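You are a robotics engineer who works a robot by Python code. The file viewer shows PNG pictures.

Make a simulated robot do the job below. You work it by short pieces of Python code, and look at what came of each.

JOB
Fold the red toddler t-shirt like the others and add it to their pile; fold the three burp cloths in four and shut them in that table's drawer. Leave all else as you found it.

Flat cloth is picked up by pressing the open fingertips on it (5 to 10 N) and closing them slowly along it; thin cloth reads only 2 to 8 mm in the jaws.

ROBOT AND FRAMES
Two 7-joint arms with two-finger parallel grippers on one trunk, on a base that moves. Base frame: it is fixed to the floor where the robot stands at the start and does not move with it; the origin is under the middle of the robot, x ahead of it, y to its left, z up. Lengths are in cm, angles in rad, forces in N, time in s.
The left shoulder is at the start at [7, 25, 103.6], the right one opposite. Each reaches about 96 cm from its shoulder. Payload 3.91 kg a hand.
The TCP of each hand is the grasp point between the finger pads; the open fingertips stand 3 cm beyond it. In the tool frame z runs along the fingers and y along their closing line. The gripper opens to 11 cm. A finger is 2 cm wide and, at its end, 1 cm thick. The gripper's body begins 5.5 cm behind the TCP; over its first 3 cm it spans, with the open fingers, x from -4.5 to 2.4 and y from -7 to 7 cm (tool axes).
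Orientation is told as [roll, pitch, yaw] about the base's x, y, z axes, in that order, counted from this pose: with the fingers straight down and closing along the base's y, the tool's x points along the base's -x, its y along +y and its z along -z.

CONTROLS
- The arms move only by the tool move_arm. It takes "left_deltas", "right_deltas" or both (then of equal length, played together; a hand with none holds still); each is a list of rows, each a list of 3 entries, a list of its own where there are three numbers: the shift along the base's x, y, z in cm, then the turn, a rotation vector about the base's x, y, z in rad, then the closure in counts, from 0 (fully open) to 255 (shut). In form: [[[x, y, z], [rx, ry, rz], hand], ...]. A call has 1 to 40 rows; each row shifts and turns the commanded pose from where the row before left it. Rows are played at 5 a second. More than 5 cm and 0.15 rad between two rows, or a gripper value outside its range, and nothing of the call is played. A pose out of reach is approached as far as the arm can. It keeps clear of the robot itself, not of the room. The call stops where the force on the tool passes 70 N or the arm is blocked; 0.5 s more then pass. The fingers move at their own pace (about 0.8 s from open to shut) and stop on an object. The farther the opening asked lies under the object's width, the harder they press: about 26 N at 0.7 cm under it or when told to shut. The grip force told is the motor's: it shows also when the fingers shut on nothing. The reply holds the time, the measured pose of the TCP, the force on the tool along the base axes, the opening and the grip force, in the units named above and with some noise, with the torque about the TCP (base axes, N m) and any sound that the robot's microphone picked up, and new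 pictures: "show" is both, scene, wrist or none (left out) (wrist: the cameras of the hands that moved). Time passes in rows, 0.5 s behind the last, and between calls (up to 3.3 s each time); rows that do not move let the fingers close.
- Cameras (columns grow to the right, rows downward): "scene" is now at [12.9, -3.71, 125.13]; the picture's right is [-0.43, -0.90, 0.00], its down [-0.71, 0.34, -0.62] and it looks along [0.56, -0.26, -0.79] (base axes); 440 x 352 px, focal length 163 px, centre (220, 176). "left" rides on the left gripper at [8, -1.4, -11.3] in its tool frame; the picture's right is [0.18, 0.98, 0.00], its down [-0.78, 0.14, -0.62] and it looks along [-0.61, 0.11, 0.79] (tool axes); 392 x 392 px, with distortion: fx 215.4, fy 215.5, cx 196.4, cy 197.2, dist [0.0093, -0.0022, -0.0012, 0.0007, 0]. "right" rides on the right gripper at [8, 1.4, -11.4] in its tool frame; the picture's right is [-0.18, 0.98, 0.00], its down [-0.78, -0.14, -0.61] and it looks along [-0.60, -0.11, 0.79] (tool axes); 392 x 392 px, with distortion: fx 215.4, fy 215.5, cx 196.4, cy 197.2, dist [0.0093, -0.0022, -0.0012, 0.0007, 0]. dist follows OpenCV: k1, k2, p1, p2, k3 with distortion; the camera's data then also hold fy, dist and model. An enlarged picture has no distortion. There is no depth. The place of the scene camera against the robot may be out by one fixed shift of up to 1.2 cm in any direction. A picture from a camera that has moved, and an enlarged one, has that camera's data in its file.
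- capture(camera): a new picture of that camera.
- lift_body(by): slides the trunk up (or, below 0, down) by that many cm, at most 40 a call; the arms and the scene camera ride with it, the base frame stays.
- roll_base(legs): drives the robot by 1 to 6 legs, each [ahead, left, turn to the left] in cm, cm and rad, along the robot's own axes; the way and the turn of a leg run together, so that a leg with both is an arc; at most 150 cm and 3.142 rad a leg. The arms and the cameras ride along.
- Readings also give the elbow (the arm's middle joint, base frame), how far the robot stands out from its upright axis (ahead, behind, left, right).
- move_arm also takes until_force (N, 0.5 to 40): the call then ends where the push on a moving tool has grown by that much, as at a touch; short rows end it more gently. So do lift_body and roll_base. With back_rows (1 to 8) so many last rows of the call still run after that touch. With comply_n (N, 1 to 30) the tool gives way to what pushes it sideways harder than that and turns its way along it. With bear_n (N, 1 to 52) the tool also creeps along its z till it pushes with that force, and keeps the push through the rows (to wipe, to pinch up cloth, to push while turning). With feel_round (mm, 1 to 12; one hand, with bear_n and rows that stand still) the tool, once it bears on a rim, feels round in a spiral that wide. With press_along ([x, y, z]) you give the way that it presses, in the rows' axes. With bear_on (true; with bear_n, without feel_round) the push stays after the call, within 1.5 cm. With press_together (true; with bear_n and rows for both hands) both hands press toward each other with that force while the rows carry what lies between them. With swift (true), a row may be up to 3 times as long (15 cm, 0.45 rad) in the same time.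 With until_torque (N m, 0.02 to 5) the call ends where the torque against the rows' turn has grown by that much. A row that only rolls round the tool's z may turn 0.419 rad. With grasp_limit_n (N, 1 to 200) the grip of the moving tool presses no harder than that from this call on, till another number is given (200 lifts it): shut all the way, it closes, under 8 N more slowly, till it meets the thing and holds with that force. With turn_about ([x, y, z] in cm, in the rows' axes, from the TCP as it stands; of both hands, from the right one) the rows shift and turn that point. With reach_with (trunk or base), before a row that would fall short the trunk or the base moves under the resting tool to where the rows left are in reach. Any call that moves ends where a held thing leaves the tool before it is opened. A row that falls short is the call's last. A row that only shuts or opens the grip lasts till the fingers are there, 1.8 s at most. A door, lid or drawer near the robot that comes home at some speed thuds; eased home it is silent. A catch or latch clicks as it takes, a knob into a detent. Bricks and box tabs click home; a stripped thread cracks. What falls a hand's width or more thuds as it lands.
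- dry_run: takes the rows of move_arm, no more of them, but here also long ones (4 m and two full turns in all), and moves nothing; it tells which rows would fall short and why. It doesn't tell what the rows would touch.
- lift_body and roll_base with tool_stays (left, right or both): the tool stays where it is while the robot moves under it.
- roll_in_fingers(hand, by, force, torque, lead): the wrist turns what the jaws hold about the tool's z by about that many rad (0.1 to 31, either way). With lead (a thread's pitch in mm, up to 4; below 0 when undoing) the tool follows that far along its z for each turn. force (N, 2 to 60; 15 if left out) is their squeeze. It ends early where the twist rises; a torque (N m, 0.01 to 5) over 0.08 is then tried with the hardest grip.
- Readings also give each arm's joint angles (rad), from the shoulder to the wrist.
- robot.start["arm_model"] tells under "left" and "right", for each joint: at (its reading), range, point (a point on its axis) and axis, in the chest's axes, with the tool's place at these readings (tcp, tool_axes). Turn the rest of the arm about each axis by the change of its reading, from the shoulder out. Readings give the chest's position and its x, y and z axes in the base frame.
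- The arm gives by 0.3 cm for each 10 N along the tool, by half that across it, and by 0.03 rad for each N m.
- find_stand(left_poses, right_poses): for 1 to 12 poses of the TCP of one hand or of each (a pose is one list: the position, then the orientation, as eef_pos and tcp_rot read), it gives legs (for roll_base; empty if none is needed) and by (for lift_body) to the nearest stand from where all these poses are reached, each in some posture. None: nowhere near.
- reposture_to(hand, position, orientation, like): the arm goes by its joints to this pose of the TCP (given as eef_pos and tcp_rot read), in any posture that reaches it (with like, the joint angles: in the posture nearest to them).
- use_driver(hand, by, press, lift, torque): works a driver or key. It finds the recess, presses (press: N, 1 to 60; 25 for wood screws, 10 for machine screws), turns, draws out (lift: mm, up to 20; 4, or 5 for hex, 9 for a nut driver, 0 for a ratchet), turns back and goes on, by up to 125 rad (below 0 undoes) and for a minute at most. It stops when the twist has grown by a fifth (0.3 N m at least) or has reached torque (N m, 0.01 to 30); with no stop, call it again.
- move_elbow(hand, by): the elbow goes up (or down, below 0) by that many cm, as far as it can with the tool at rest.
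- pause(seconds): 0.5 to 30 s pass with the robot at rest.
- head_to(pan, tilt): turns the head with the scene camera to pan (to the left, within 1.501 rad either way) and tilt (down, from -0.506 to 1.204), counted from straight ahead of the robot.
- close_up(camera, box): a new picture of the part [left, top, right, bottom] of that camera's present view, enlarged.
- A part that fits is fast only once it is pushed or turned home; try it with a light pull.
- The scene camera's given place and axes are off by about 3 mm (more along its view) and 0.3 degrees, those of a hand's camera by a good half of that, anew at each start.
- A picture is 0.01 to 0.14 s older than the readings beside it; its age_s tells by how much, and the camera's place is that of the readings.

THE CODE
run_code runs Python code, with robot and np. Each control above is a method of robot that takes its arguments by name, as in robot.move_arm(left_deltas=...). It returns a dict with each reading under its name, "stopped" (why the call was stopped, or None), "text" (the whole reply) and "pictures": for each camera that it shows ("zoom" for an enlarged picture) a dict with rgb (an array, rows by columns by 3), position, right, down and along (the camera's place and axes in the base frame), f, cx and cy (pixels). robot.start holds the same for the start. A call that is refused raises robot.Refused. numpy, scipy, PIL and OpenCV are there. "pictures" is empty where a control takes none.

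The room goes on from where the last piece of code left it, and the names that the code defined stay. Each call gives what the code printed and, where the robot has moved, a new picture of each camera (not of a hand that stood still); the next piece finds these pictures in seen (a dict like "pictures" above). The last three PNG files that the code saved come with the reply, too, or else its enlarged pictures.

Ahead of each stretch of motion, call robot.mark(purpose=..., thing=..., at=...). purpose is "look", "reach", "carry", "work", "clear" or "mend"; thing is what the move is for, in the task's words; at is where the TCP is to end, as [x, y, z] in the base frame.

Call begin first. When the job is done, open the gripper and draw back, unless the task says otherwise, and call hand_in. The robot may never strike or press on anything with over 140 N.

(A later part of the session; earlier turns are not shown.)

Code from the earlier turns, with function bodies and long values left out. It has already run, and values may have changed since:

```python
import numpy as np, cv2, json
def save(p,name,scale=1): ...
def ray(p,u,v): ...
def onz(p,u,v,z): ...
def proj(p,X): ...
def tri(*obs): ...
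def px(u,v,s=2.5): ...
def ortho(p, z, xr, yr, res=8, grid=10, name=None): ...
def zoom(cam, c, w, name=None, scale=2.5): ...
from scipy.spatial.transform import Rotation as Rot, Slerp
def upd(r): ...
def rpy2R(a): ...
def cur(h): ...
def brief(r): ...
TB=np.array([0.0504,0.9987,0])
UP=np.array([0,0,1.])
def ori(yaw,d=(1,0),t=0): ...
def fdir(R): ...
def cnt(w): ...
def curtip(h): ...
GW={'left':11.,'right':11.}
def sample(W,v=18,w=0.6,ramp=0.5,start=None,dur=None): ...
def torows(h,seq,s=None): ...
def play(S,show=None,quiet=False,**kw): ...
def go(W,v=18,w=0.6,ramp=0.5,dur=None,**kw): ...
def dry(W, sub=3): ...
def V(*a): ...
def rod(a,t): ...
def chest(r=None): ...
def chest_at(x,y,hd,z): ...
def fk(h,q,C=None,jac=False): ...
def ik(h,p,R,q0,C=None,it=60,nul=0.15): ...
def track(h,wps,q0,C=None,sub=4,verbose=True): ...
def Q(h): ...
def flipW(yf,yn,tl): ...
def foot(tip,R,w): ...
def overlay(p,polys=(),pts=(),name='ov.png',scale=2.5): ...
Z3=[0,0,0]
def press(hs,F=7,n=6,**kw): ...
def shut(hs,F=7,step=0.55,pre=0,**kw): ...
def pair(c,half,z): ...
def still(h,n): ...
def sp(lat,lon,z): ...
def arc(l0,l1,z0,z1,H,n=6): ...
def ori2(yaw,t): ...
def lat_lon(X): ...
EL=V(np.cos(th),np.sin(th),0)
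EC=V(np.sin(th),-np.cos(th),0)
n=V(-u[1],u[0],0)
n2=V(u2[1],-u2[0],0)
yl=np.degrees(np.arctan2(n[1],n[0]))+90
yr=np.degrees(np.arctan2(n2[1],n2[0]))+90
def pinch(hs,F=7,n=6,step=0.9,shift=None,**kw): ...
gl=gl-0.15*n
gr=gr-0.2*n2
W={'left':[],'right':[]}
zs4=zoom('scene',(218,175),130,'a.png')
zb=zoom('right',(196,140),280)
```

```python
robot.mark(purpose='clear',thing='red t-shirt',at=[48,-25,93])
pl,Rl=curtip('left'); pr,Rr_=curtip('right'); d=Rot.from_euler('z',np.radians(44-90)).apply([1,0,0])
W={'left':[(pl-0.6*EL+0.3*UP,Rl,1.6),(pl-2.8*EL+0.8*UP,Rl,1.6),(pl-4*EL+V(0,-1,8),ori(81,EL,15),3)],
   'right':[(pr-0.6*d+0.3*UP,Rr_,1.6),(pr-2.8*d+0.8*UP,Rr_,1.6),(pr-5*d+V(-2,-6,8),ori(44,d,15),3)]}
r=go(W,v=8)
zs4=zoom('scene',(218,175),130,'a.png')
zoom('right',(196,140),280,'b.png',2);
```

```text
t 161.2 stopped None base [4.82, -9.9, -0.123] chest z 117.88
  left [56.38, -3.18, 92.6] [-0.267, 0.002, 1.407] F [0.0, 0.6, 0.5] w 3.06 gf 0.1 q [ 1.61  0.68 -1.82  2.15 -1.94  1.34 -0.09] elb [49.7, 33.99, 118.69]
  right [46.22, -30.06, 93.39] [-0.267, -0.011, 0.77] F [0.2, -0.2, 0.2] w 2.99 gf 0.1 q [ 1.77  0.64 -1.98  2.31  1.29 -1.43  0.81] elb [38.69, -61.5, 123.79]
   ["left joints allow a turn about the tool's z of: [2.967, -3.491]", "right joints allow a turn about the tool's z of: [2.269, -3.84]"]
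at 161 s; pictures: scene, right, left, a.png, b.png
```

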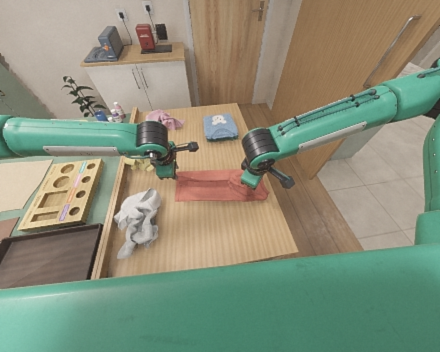

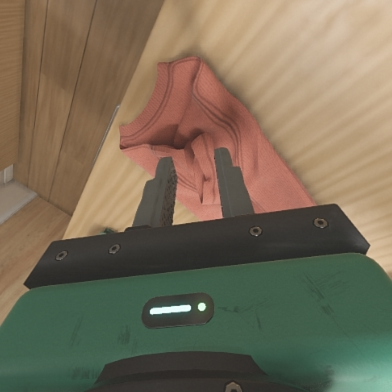

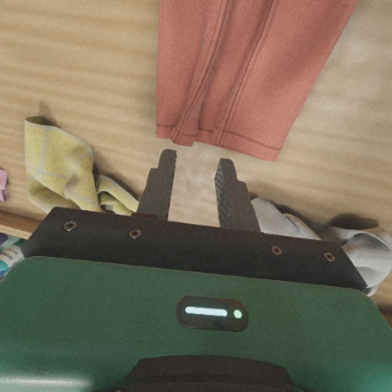

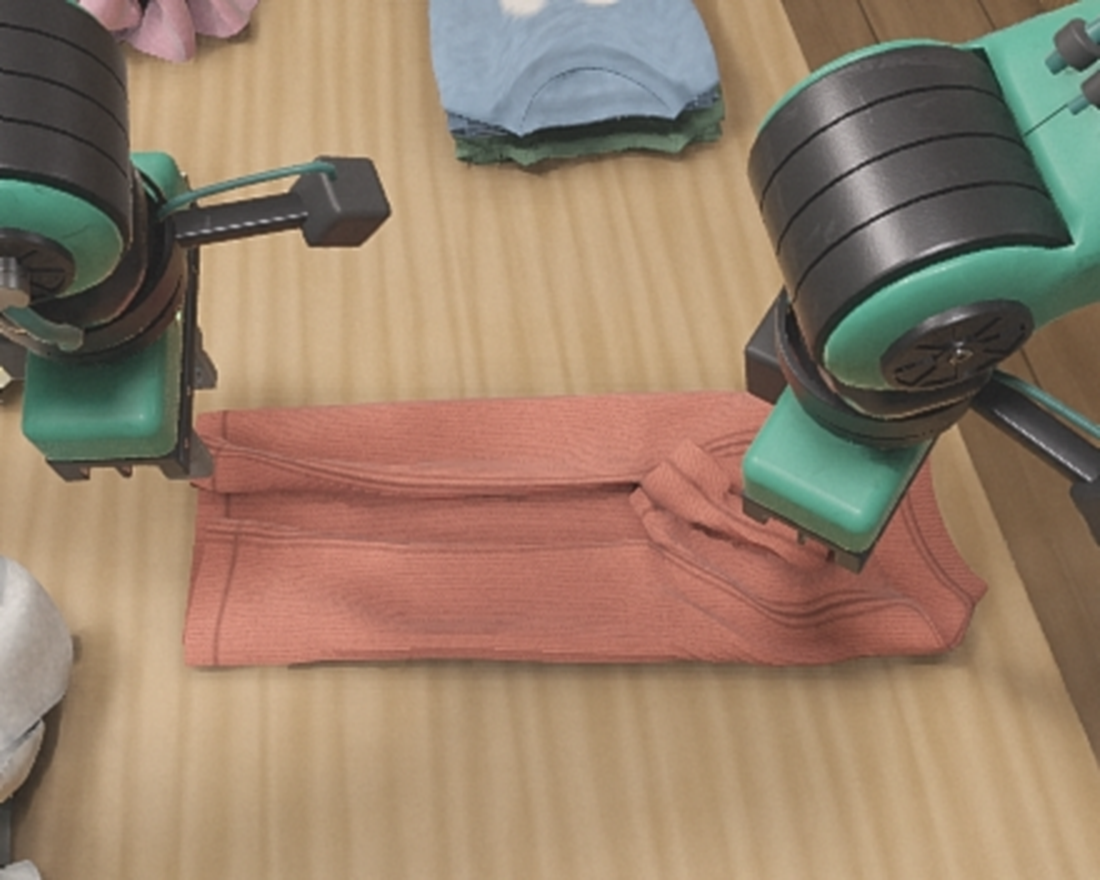

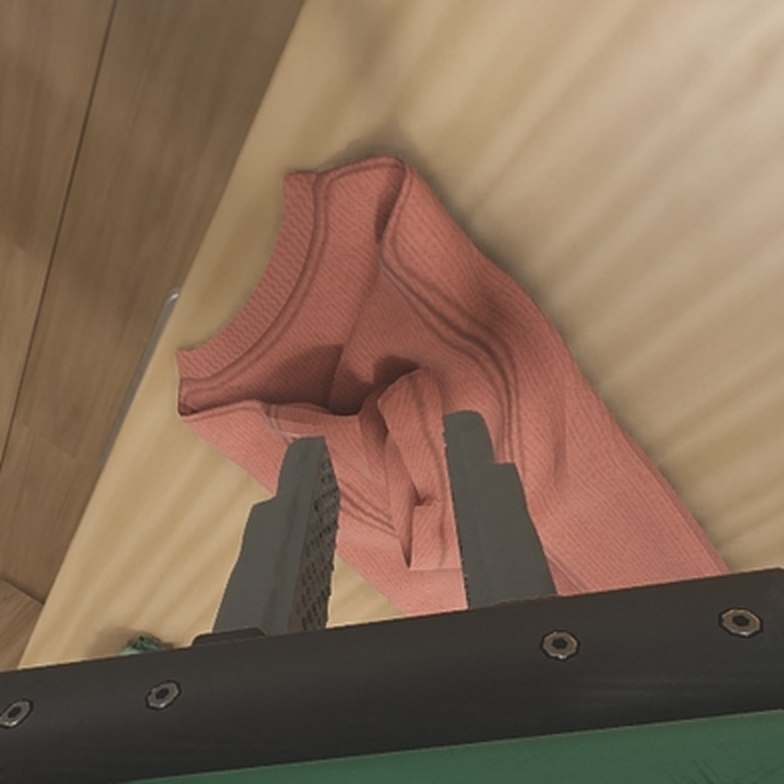

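```python
za=zoom('left',(215,110),150,'a.png',2.5)
ortho(zs4,81,(38,72),(-46,4),res=19,grid=5,name='o1.png');
```

```text
at 161 s; pictures: a.png, o1.png
```

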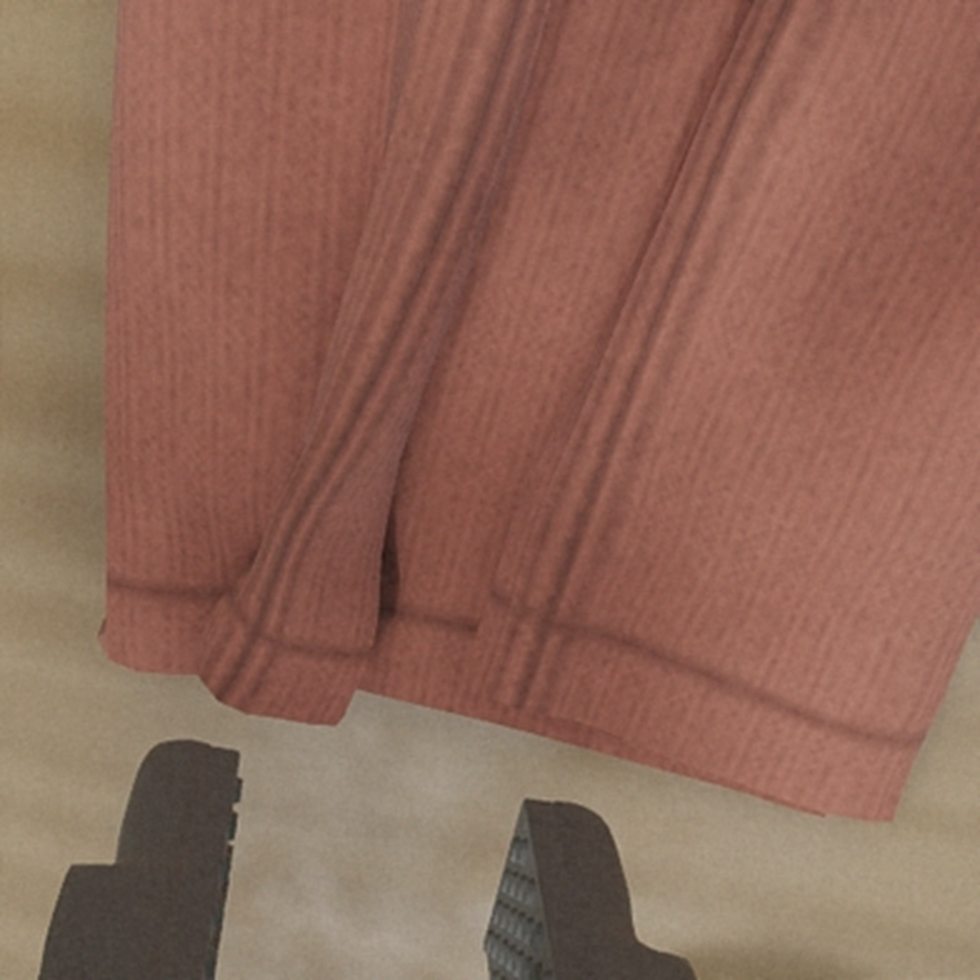

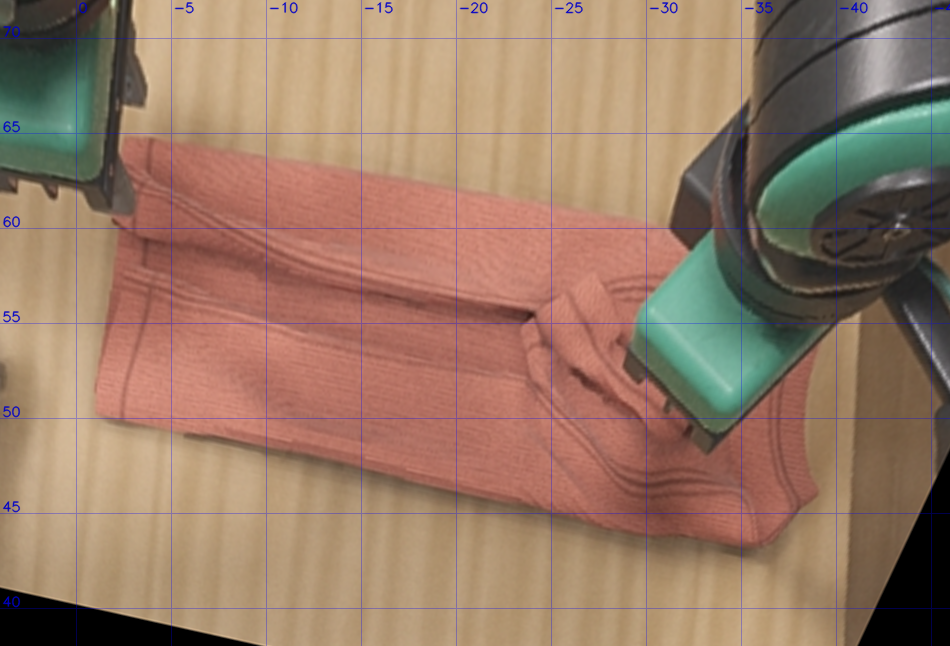

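```python
print([onz(za,*px(*uv),80.8) for uv in[(478,705),(355,688),(893,822),(105,650)]])
g=V(57.3,-1.5,0)+2.5*EC
robot.mark(purpose='reach',thing='hem of the red t-shirt',at=(g+83.8*UP).tolist())
W={'left':[(V(59,7,94),ori(60),3),(V(62,15,96),ori(40),3)],'right':[(V(52,-18,89),ori(18),3.6),(g+83.5*UP,ori(-9),3.6)]}
dry(W)
r=go(W,v=15)
pr_=robot.capture(camera='right')['pictures']['right']
overlay(pr_,foot(g+80.8*UP,ori(-9),3.6),name='b.png',scale=2)
zs4=zoom('scene',(218,175),130,'a.png')
```

```text
[array([57.53, -1.57, 80.8 ]), array([59.74, -1.61, 80.8 ]), array([50.35, -0.39, 80.8 ]), array([64.46, -1.76, 80.8 ])]
every row is in reach
t 164.8 stopped None base [4.82, -9.9, -0.123] chest z 117.74
  left [61.94, 14.98, 98.99] [0.005, 0.0, 0.702] F [0.0, 0.4, 0.4] w 3.06 gf 0.0 q [ 1.76  1.04 -1.79  1.95 -1.51  1.48 -1.43] elb [40.29, 45.0, 121.51]
  right [56.96, -4.06, 86.49] [0.005, -0.002, -0.162] F [-0.2, 0.3, -0.1] w 3.59 gf 0.1 q [ 1.52  0.02 -1.83  1.54  1.53 -1.3   1.57] elb [48.71, -39.19, 115.41]
   ["left joints allow a turn about the tool's z of: [1.571, -4.363]", "right joints allow a turn about the tool's z of: [1.396, -4.538]"]
at 165 s; pictures: scene, right, left, b.png, a.png
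```

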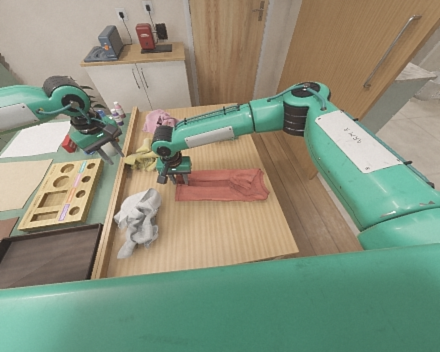

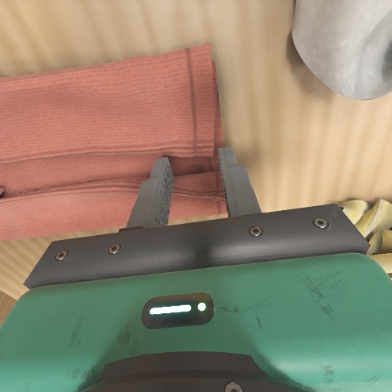

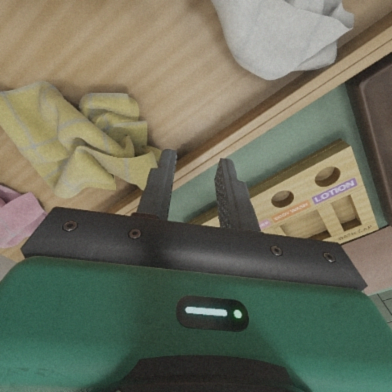

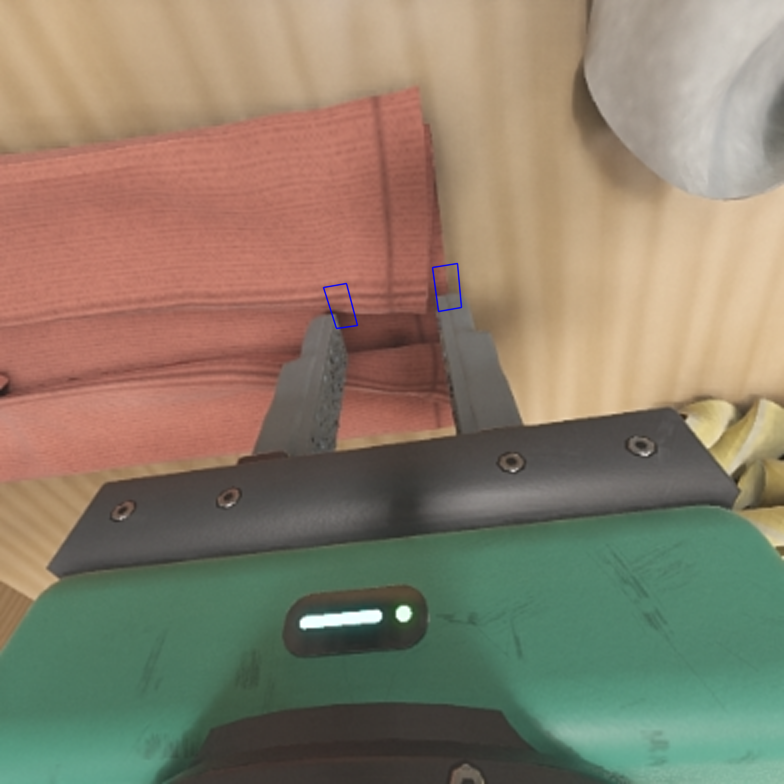

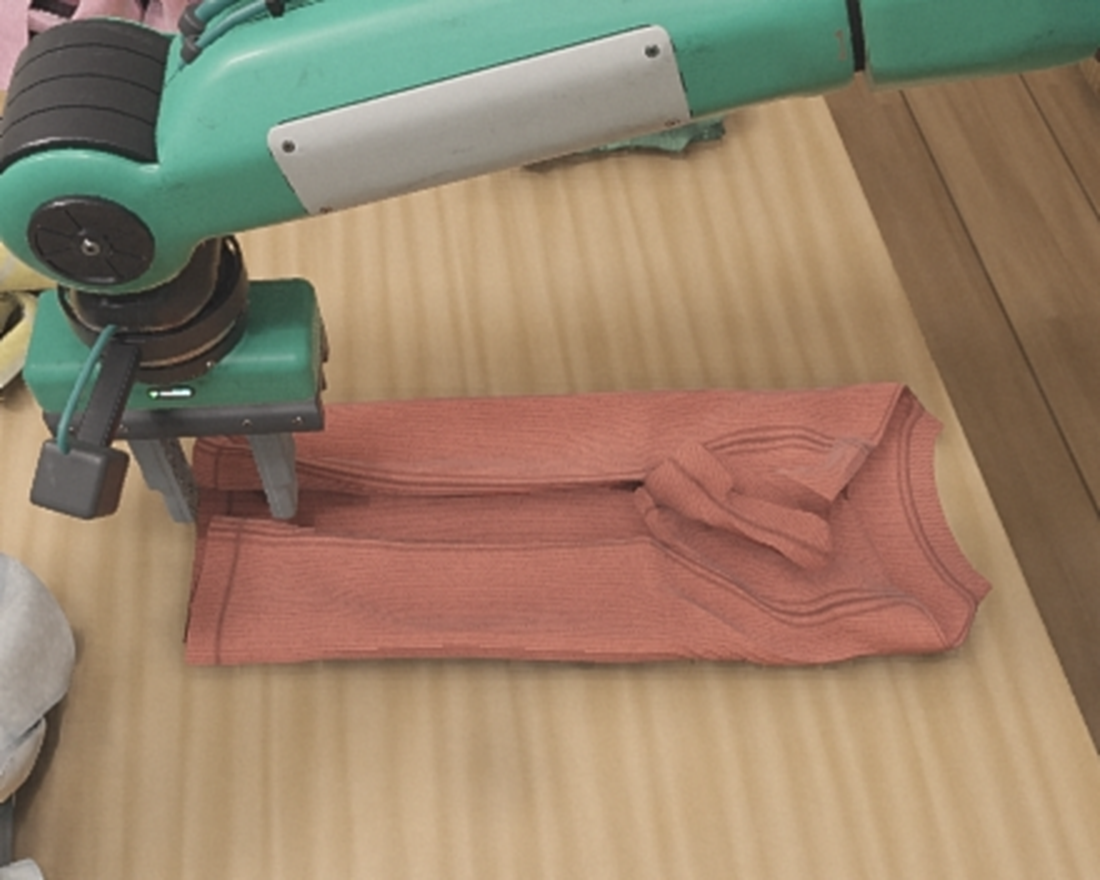

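```python
g=g+1.0*EC-0.1*EL
r=go({'right':[(g+81.5*UP,ori(-9),3.6)]},v=8,quiet=True)
r=pinch(['right'],F=8,step=1.2,shift={'right':1.4*EC})
zoom('right',(196,150),170,'b.png',2);
```

```text
press [('right', 83.71, [-1.1, -1.1, 10.1])] None
t 168.2 stopped None base [4.82, -9.9, -0.123] chest z 117.78
  left [61.9, 15.01, 98.99] [0.005, 0.0, 0.702] F [0.0, 0.4, 0.6] w 3.06 gf 0.0 q [ 1.76  1.04 -1.79  1.95 -1.51  1.48 -1.43] elb [40.31, 45.01, 121.49]
  right [56.42, -6.2, 83.72] [0.007, 0.004, -0.152] F [0.4, 2.6, 8.5] w 0.83 gf 4.5 q [ 1.48  0.07 -1.86  1.57  1.48 -1.27  1.56] elb [48.29, -40.99, 113.81]
   ["right joints allow a turn about the tool's z of: [1.396, -4.538]"]
at 168 s; pictures: scene, right, b.png
```

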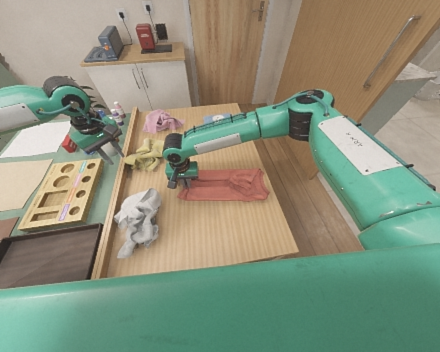

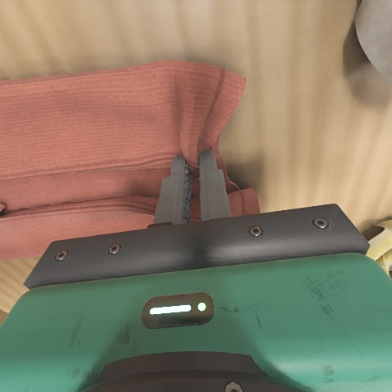

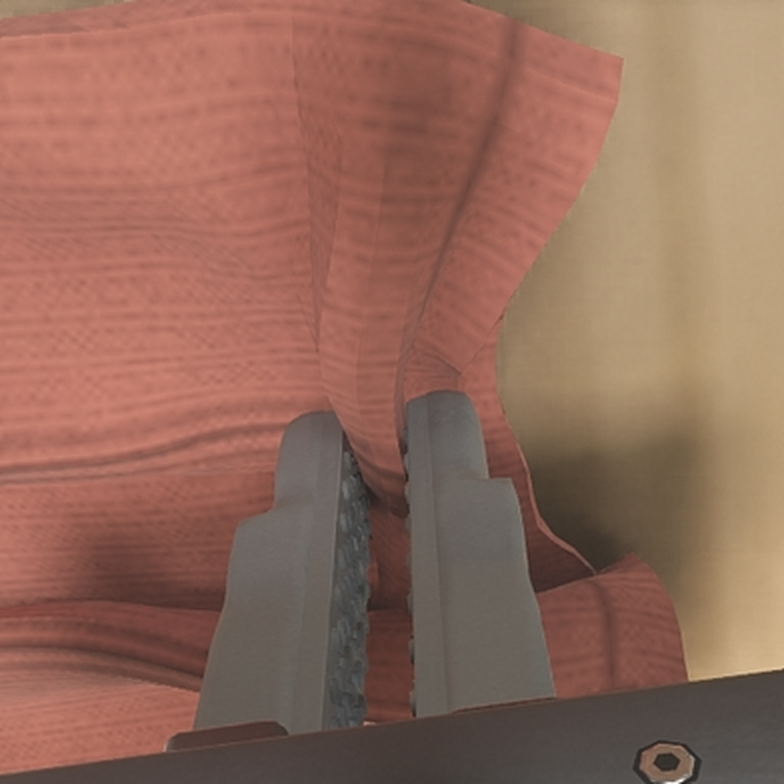

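```python
A=arc(4.8,32.5,80.8,83.2,10.5,n=8)
Wf=[(sp(0.5,l,zz),ori(-9,-EC,40*s),0) for l,zz,s in A]
dry({'right':Wf},sub=2)
robot.mark(purpose='work',thing='fold the red t-shirt in half',at=(Wf[-1][0]+3*UP).tolist())
r=go({'right':Wf[:6]},v=11)
zs4=zoom('scene',(228,185),110,'a.png')
```

```text
every row is in reach
t 173.0 stopped None base [4.82, -9.91, -0.123] chest z 117.83
  left [61.93, 14.93, 98.99] [0.005, 0.0, 0.702] F [0.1, 0.3, 0.2] w 3.06 gf 0.1 q [ 1.76  1.04 -1.79  1.95 -1.51  1.48 -1.43] elb [40.31, 45.01, 121.49]
  right [52.36, -31.08, 92.46] [0.518, 0.0, -0.161] F [-0.1, 0.4, -0.9] w 0.76 gf 2.9 q [ 1.45  0.97 -1.67  2.07  1.66 -0.96  1.06] elb [28.8, -69.9, 114.68]
   ["right joints allow a turn about the tool's z of: [1.92, -4.014]"]
at 173 s; pictures: scene, right, a.png
```

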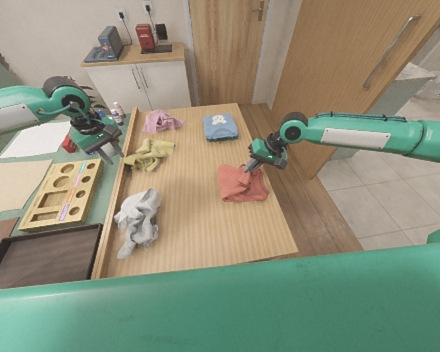

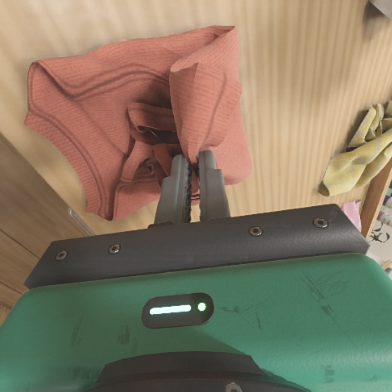

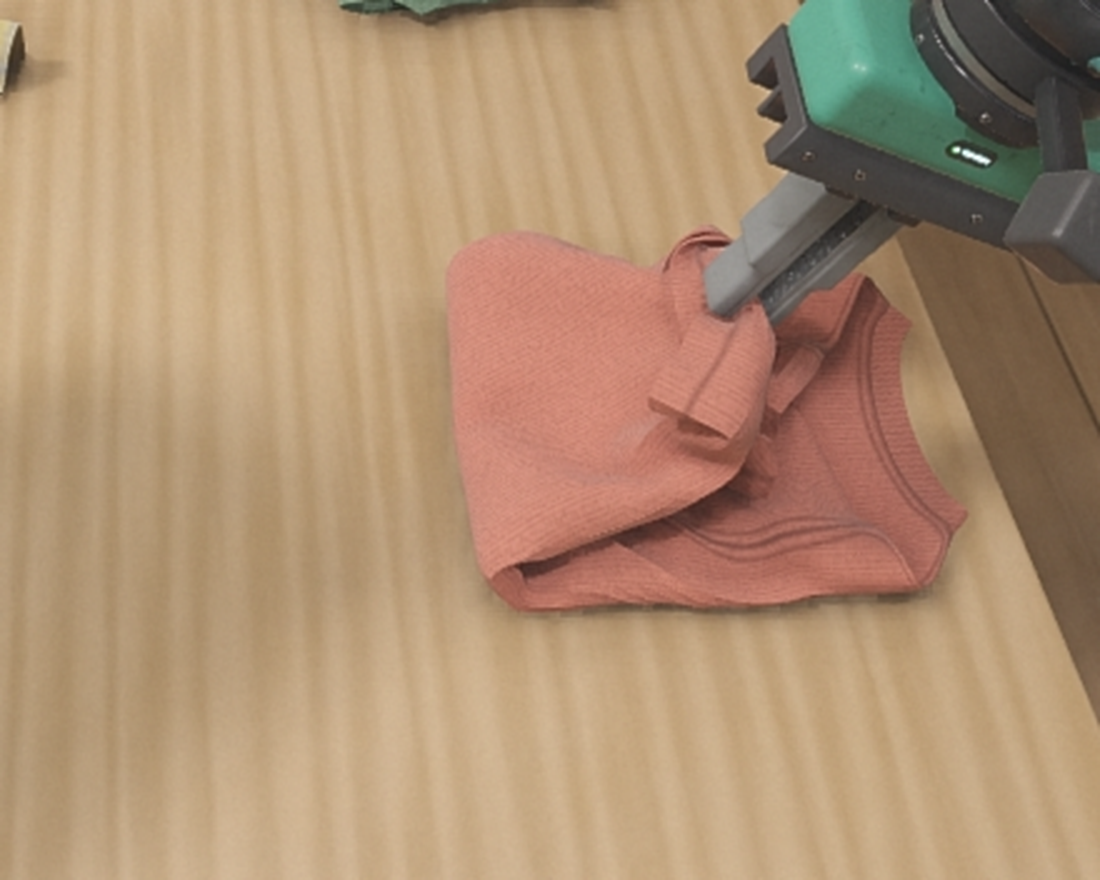

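```python
for n_,uv in dict(f0=(480,560),f1=(446,270),colF=(911,322),colN=(967,517)).items():
    X=onz(zs4,*px(*uv),81.8 if n_[0]=='f' else 80.8); print(n_,X,lat_lon(X+V(0,.5,0)))
r=go({'right':[(sp(0.3,30.6,86.5),ori(-9,-EC,36),0),(sp(0.2,32,83.4),ori(-9,-EC,40),0)]},v=8)
zs4=zoom('scene',(228,185),110,'a.png')
```

```text
f0 [ 47.79 -19.05  81.8 ] [-6.1 18.4]
f1 [ 62.3  -20.78  81.8 ] [ 8.6 17.7]
colF [ 55.73 -40.46  80.8 ] [ 5.2 38.2]
colN [ 45.92 -39.03  80.8 ] [-4.7 38.4]
t 174.9 stopped None base [4.82, -9.9, -0.123] chest z 117.84
  left [61.93, 14.89, 99.0] [0.005, 0.0, 0.702] F [0.1, 0.3, 0.4] w 3.06 gf 0.1 q [ 1.76  1.04 -1.79  1.94 -1.51  1.48 -1.43] elb [40.31, 45.01, 121.49]
  right [51.43, -34.99, 85.72] [0.695, -0.005, -0.159] F [0.4, 0.5, -0.9] w 0.53 gf 26.4 q [ 1.23  1.09 -1.65  1.99  1.79 -0.76  0.7 ] elb [23.81, -71.92, 111.0]
   ["right joints allow a turn about the tool's z of: [2.793, -3.665]"]
at 175 s; pictures: scene, right, a.png
```

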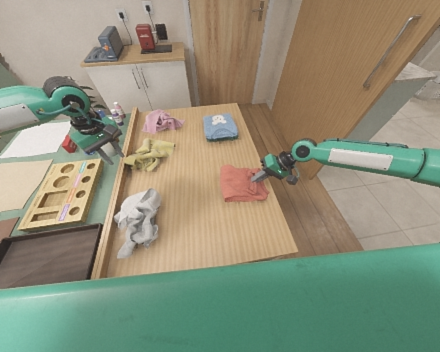

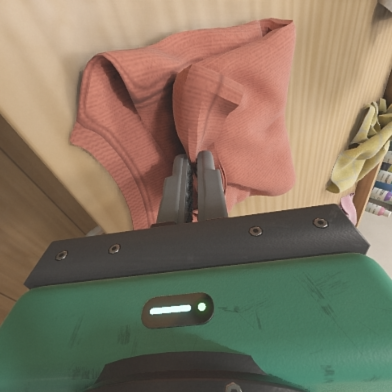

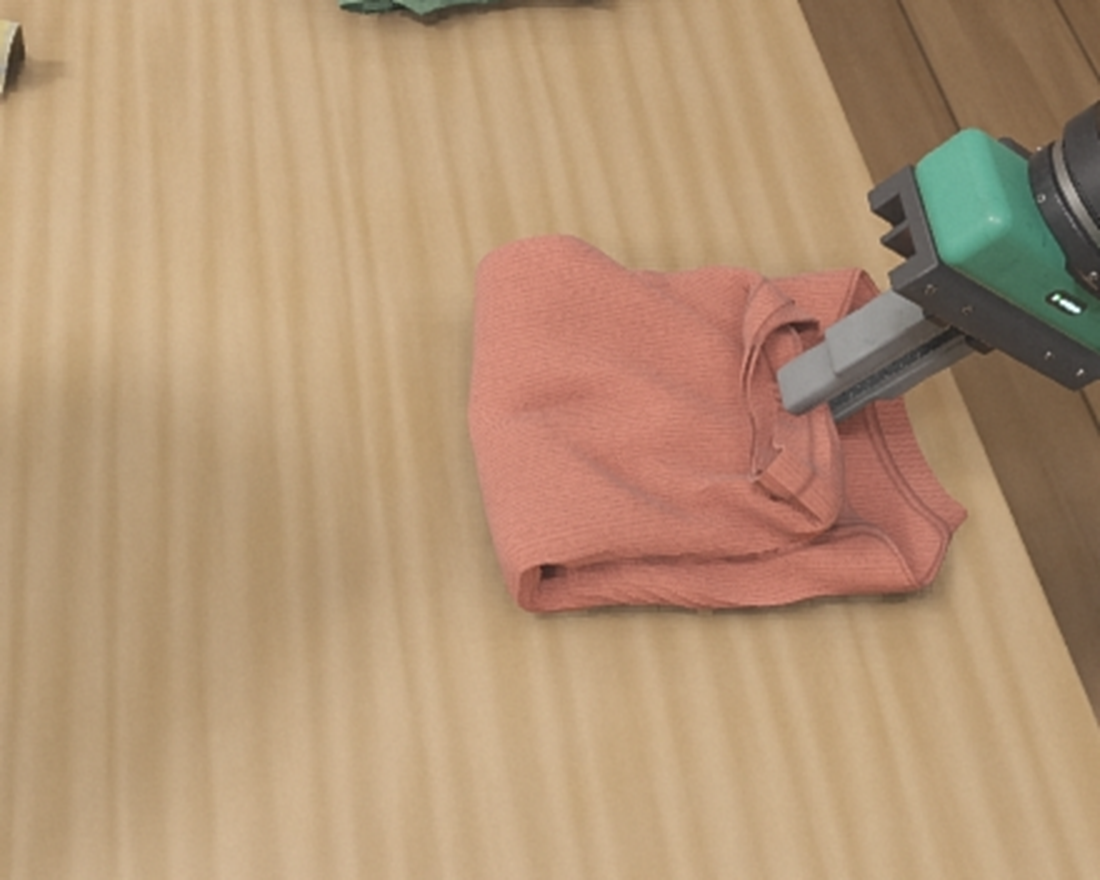

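```python
robot.mark(purpose='work',thing='press the folded red t-shirt flat',at=sp(0.8,22,85).tolist())
W={'left':[(V(57,-10,92),ori(70,EC,15),6.5),(sp(0.8,23.8,87),ori(81,EC,25),6.5),(sp(0.8,23.8,83.2),ori(81,EC,25),6.5)]}
dry(W)
r=go(W,v=16,quiet=True)
r=press(['left'],F=8,n=10,press_along=[0,0,-1],bear_on=True)
pr,Rr_=curtip('right')
r=go({'right':[(pr+0.8*EC+0.1*UP,Rr_,2.2),(pr+2*EC+3*UP,Rr_,2.2)]},v=6)
zs4=zoom('scene',(232,185),100,'a.png')
zoom('right',(196,140),250,'b.png',2);
```

```text
every row is in reach
t 181.7 stopped None base [4.82, -9.9, -0.123] chest z 117.76
  left [53.9, -23.67, 84.24] [-0.004, 0.431, 1.41] F [-0.4, 0.0, 4.4] w 6.35 gf 0.0 q [ 1.4   0.32 -1.78  1.75 -1.73  0.91 -0.16] elb [53.8, 20.28, 110.6]
  right [51.38, -35.1, 85.72] [0.695, -0.005, -0.159] F [0.5, 0.5, -1.2] w 0.53 gf 25.9 q [ 1.24  1.09 -1.64  1.99  1.79 -0.76  0.7 ] elb [23.72, -71.89, 111.01]
   ["left joints allow a turn about the tool's z of: [2.793, -3.665]"]
t 183.7 stopped None base [4.82, -9.91, -0.123] chest z 117.76
  left [53.91, -23.7, 84.11] [-0.005, 0.431, 1.408] F [-1.0, 0.2, 7.1] w 6.37 gf 0.0 q [ 1.39  0.32 -1.78  1.75 -1.73  0.91 -0.16] elb [53.81, 20.29, 110.5]
  right [51.1, -37.04, 88.72] [0.696, -0.005, -0.159] F [0.5, 0.0, -1.7] w 2.23 gf 0.1 q [ 1.29  1.15 -1.63  2.02  1.86 -0.82  0.67] elb [22.0, -72.78, 112.61]
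   ["right joints allow a turn about the tool's z of: [2.793, -3.665]"]
at 184 s; pictures: scene, right, left, a.png, b.png
```

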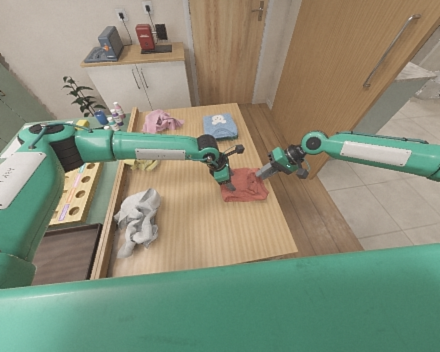

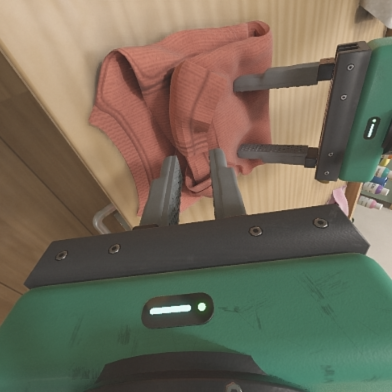

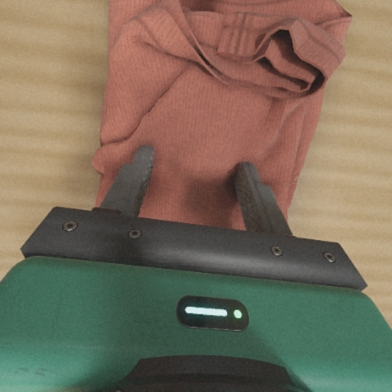

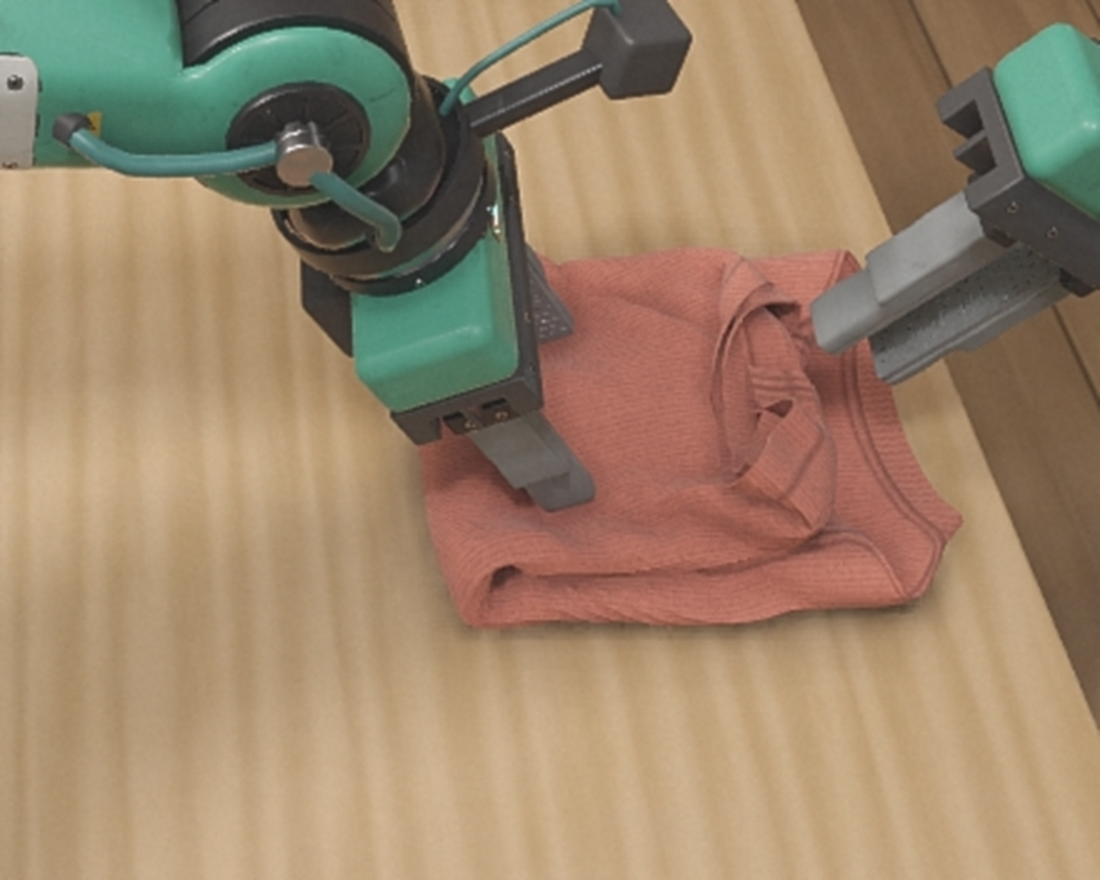

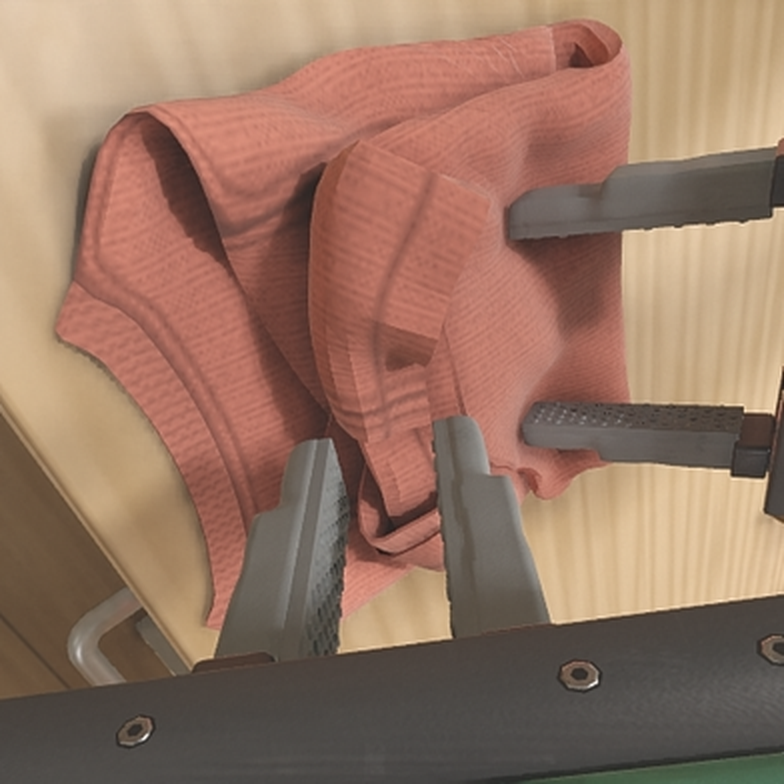

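```python
Lc=seen['left']; zb=robot.close_up(camera='right',box=[71,15,321,265])['pictures']['zoom']
print('near flap seam corner',tri((zs4,*px(757,403)),(Lc,233,55)))
print('free edge',tri((zs4,*px(735,480)),(Lc,307,97)))
print('hem corner',tri((zs4,*px(793,401)),(Lc,291,19)))
for uv in [(233,55),(233,85),(235,14)]:
    for zz in (83,84): print(uv,zz,lat_lon(onz(Lc,*uv,zz)))
save(Lc,'a.png',2.5)
```

```text
near flap seam corner (array([ 51.48, -32.25,  82.65]), [0.41, 0.41])
free edge (array([ 47.4 , -29.57,  84.7 ]), [0.53, 0.53])
hem corner (array([ 49.4 , -32.55,  85.8 ]), [0.24, 0.24])
(233, 55) 83 [-0.2 30.7]
(233, 55) 84 [-0.  30.3]
(233, 85) 83 [-0.5 29.1]
(233, 85) 84 [-0.4 28.8]
(235, 14) 83 [ 0.1 32.8]
(235, 14) 84 [ 0.3 32.3]
at 184 s; pictures: a.png
```

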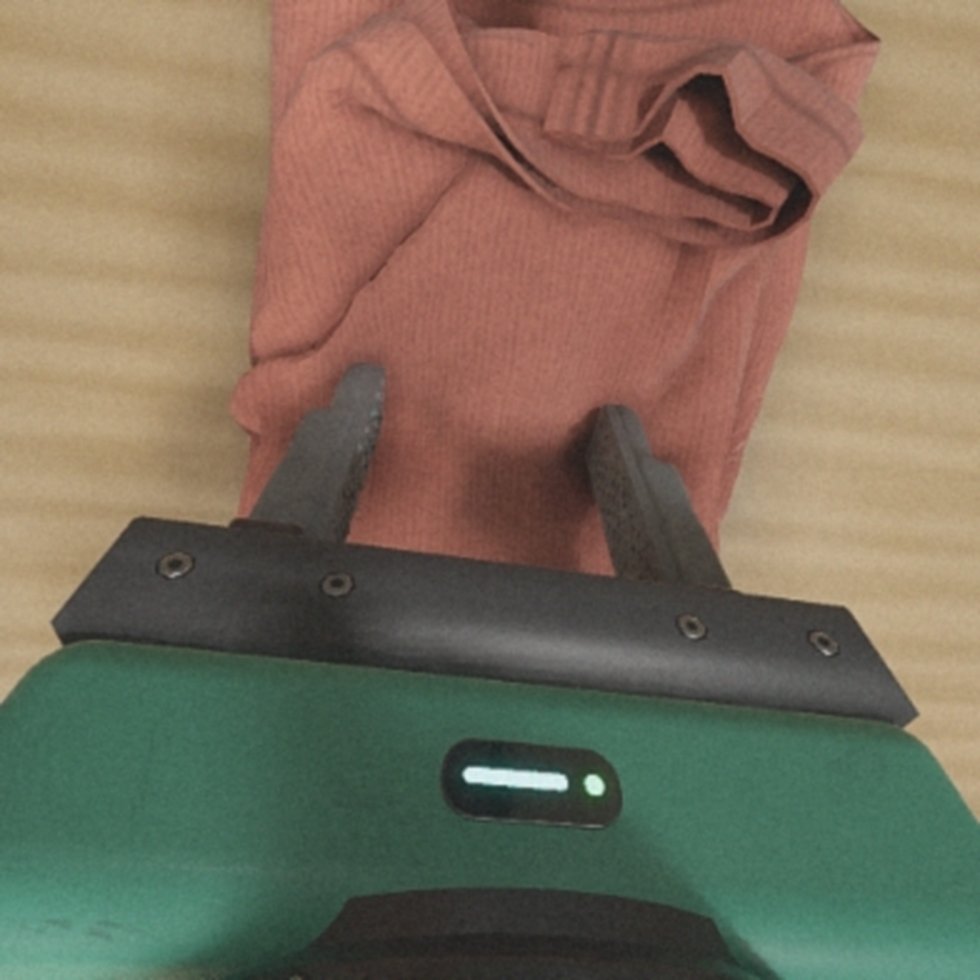

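```python
robot.mark(purpose='mend',thing='stroke the hem of the red t-shirt flat',at=sp(-1,38,85).tolist())
pl,Rl=curtip('left')
W={'left':[(pl+0.12*UP,ori(81,EC,44),6.4),(None,None,None)],'right':[(sp(-1.2,29.5,87.5),ori(-9,-EC,32),0),(sp(-1.2,27.3,84.5),ori(-9,-EC,32),0)]}
dry(W)
r=go(W,v=8)
r=go({'right':[(sp(-1.2,27.2,82.4),None,0),(sp(-1.2,32,82.3),None,0),(sp(-1.0,38.5,81.7),None,0),(sp(-0.5,42,84),ori(-9,-EC,45),2)]},v=6)
zs4=zoom('scene',(232,185),100,'a.png')
zoom('right',(196,140),250,'b.png',2);
```

```text
every row is in reach
t 185.8 stopped None base [4.82, -9.9, -0.123] chest z 117.68
  left [54.0, -22.8, 83.7] [0.004, 0.775, 1.417] F [-1.4, 1.7, 9.8] w 6.35 gf 0.0 q [ 1.23  0.47 -1.69  1.78 -1.65  0.64 -0.4 ] elb [51.0, 26.31, 105.29]
  right [50.91, -29.6, 87.05] [0.559, 0.003, -0.159] F [0.1, 0.3, -0.8] w 0.0 gf 20.3 q [ 1.35  0.95 -1.71  2.07  1.56 -0.84  1.07] elb [29.08, -69.4, 111.9]
   ["left joints allow a turn about the tool's z of: [2.443, -3.491]", "right joints allow a turn about the tool's z of: [1.92, -4.014]"]
t 189.8 stopped None base [4.82, -9.9, -0.123] chest z 117.78
  left [54.0, -22.82, 83.7] [0.003, 0.773, 1.417] F [-1.3, 2.3, 9.8] w 6.35 gf 0.0 q [ 1.23  0.47 -1.69  1.78 -1.64  0.64 -0.41] elb [51.0, 26.31, 105.41]
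  right [49.16, -44.92, 86.14] [0.785, -0.009, -0.155] F [0.2, 0.4, -1.8] w 1.91 gf 0.1 q [ 1.17  1.29 -1.59  1.91  2.13 -0.83  0.26] elb [16.1, -74.4, 112.7]
   ["right joints allow a turn about the tool's z of: [2.793, -3.316]"]
at 190 s; pictures: scene, right, left, a.png, b.png
```

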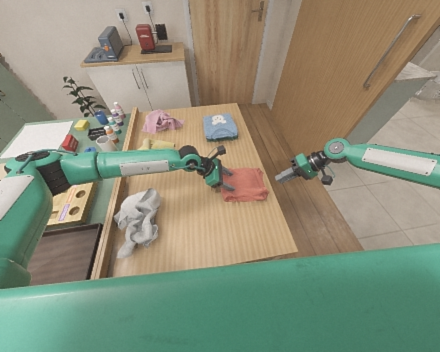

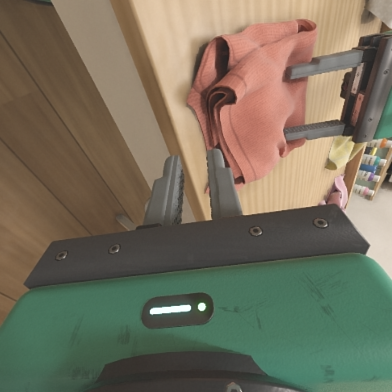

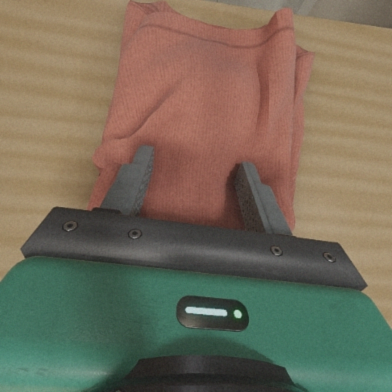

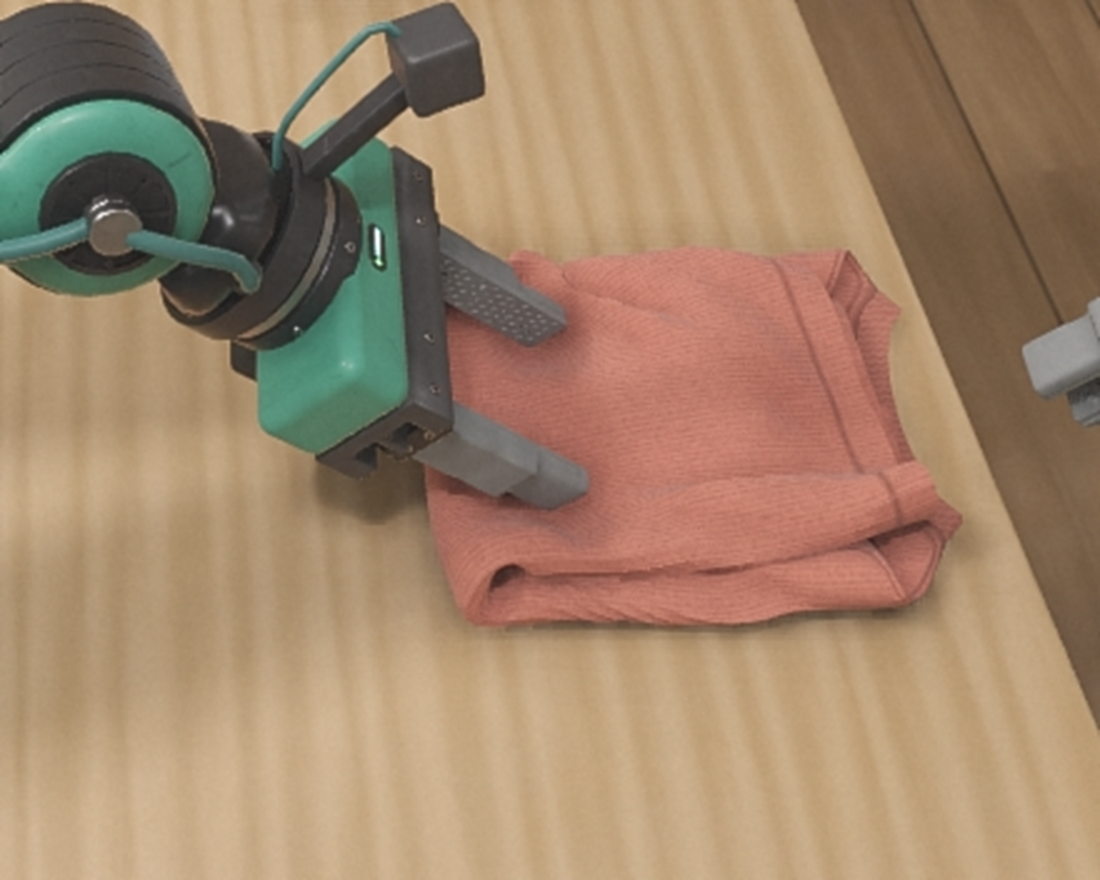

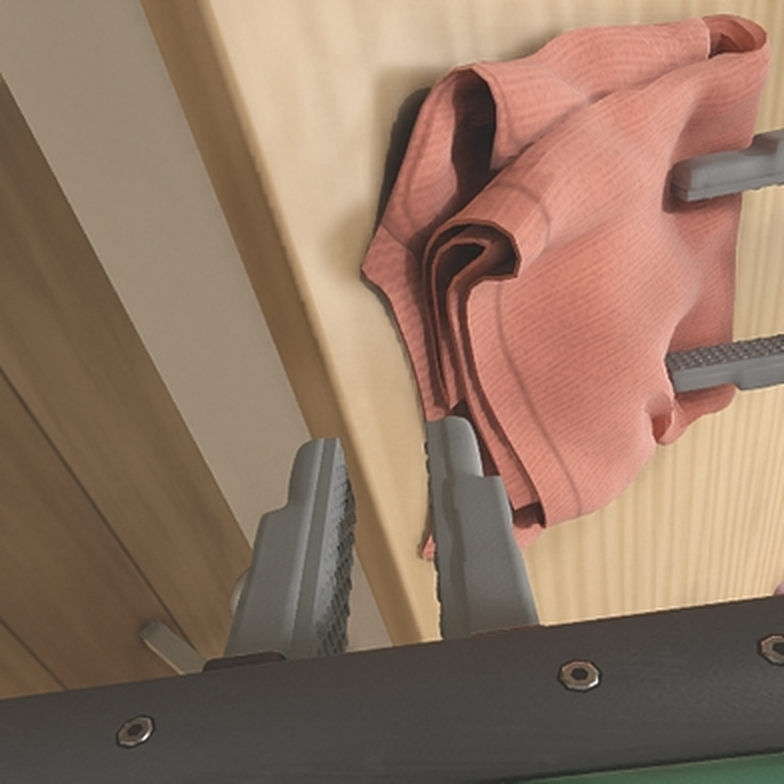

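```python
r=go({'right':[(sp(0.8,36,84.5),ori(-9,-EC,35),0),(sp(0.6,35,82.7),ori(-9,-EC,35),0),(sp(-3,35,82.8),None,0),(sp(-5.8,35.2,83.0),None,0),(sp(-5.8,38,86),ori(-9,-EC,42),0)]},v=8)
zoom('right',(196,140),250,'b.png',2);
robot.mark(purpose='carry',thing='folded red t-shirt to the table edge',at=[53,-31.5,83.7])
pl,Rl=curtip('left')
W={'left':[(pl+V(-0.3,-2.0,0),ori(82,EC,44),6.4),(pl+V(-0.9,-8.7,0),ori(86,-TB,44),6.4)],
   'right':[(V(47.5,-48,86),ori(-6,TB,55),3),(V(50.8,-52.5,81.5),ori(-3,TB,72),6)]}
dry(W)
r=go(W,v=7)
zs4=zoom('scene',(250,185),110,'a.png')
zoom('right',(196,140),280,'c.png',2);
```

```text
t 193.1 stopped None base [4.82, -9.9, -0.123] chest z 117.75
  left [54.0, -22.82, 83.7] [0.003, 0.773, 1.417] F [-1.6, 2.0, 10.0] w 6.35 gf 0.1 q [ 1.23  0.47 -1.69  1.78 -1.64  0.64 -0.41] elb [50.99, 26.3, 105.28]
  right [44.6, -39.95, 88.23] [0.731, -0.002, -0.16] F [0.5, 0.4, -1.4] w 0.0 gf 20.0 q [ 1.26  1.33 -1.68  2.14  1.91 -0.76  0.55] elb [15.09, -74.7, 113.99]
   ["right joints allow a turn about the tool's z of: [2.443, -3.491]"]
every row is in reach
t 196.8 stopped None base [4.82, -9.91, -0.123] chest z 117.77
  left [52.98, -31.44, 83.7] [-0.009, 0.766, 1.495] F [0.1, 2.8, 7.9] w 6.35 gf 0.0 q [ 1.24  0.26 -1.7   1.68 -1.88  0.63 -0.07] elb [52.5, 18.2, 104.7]
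  right [50.69, -55.29, 82.39] [1.262, 0.002, -0.047] F [0.7, 0.3, -3.0] w 5.91 gf 0.1 q [ 0.92  1.18 -1.47  1.34  2.79 -1.32 -0.5 ] elb [18.01, -72.99, 107.81]
   ["left joints allow a turn about the tool's z of: [4.363, -3.665]", "right joints allow a turn about the tool's z of: [3.491, -2.618]"]
at 197 s; pictures: scene, right, left, b.png, a.png, c.png
```

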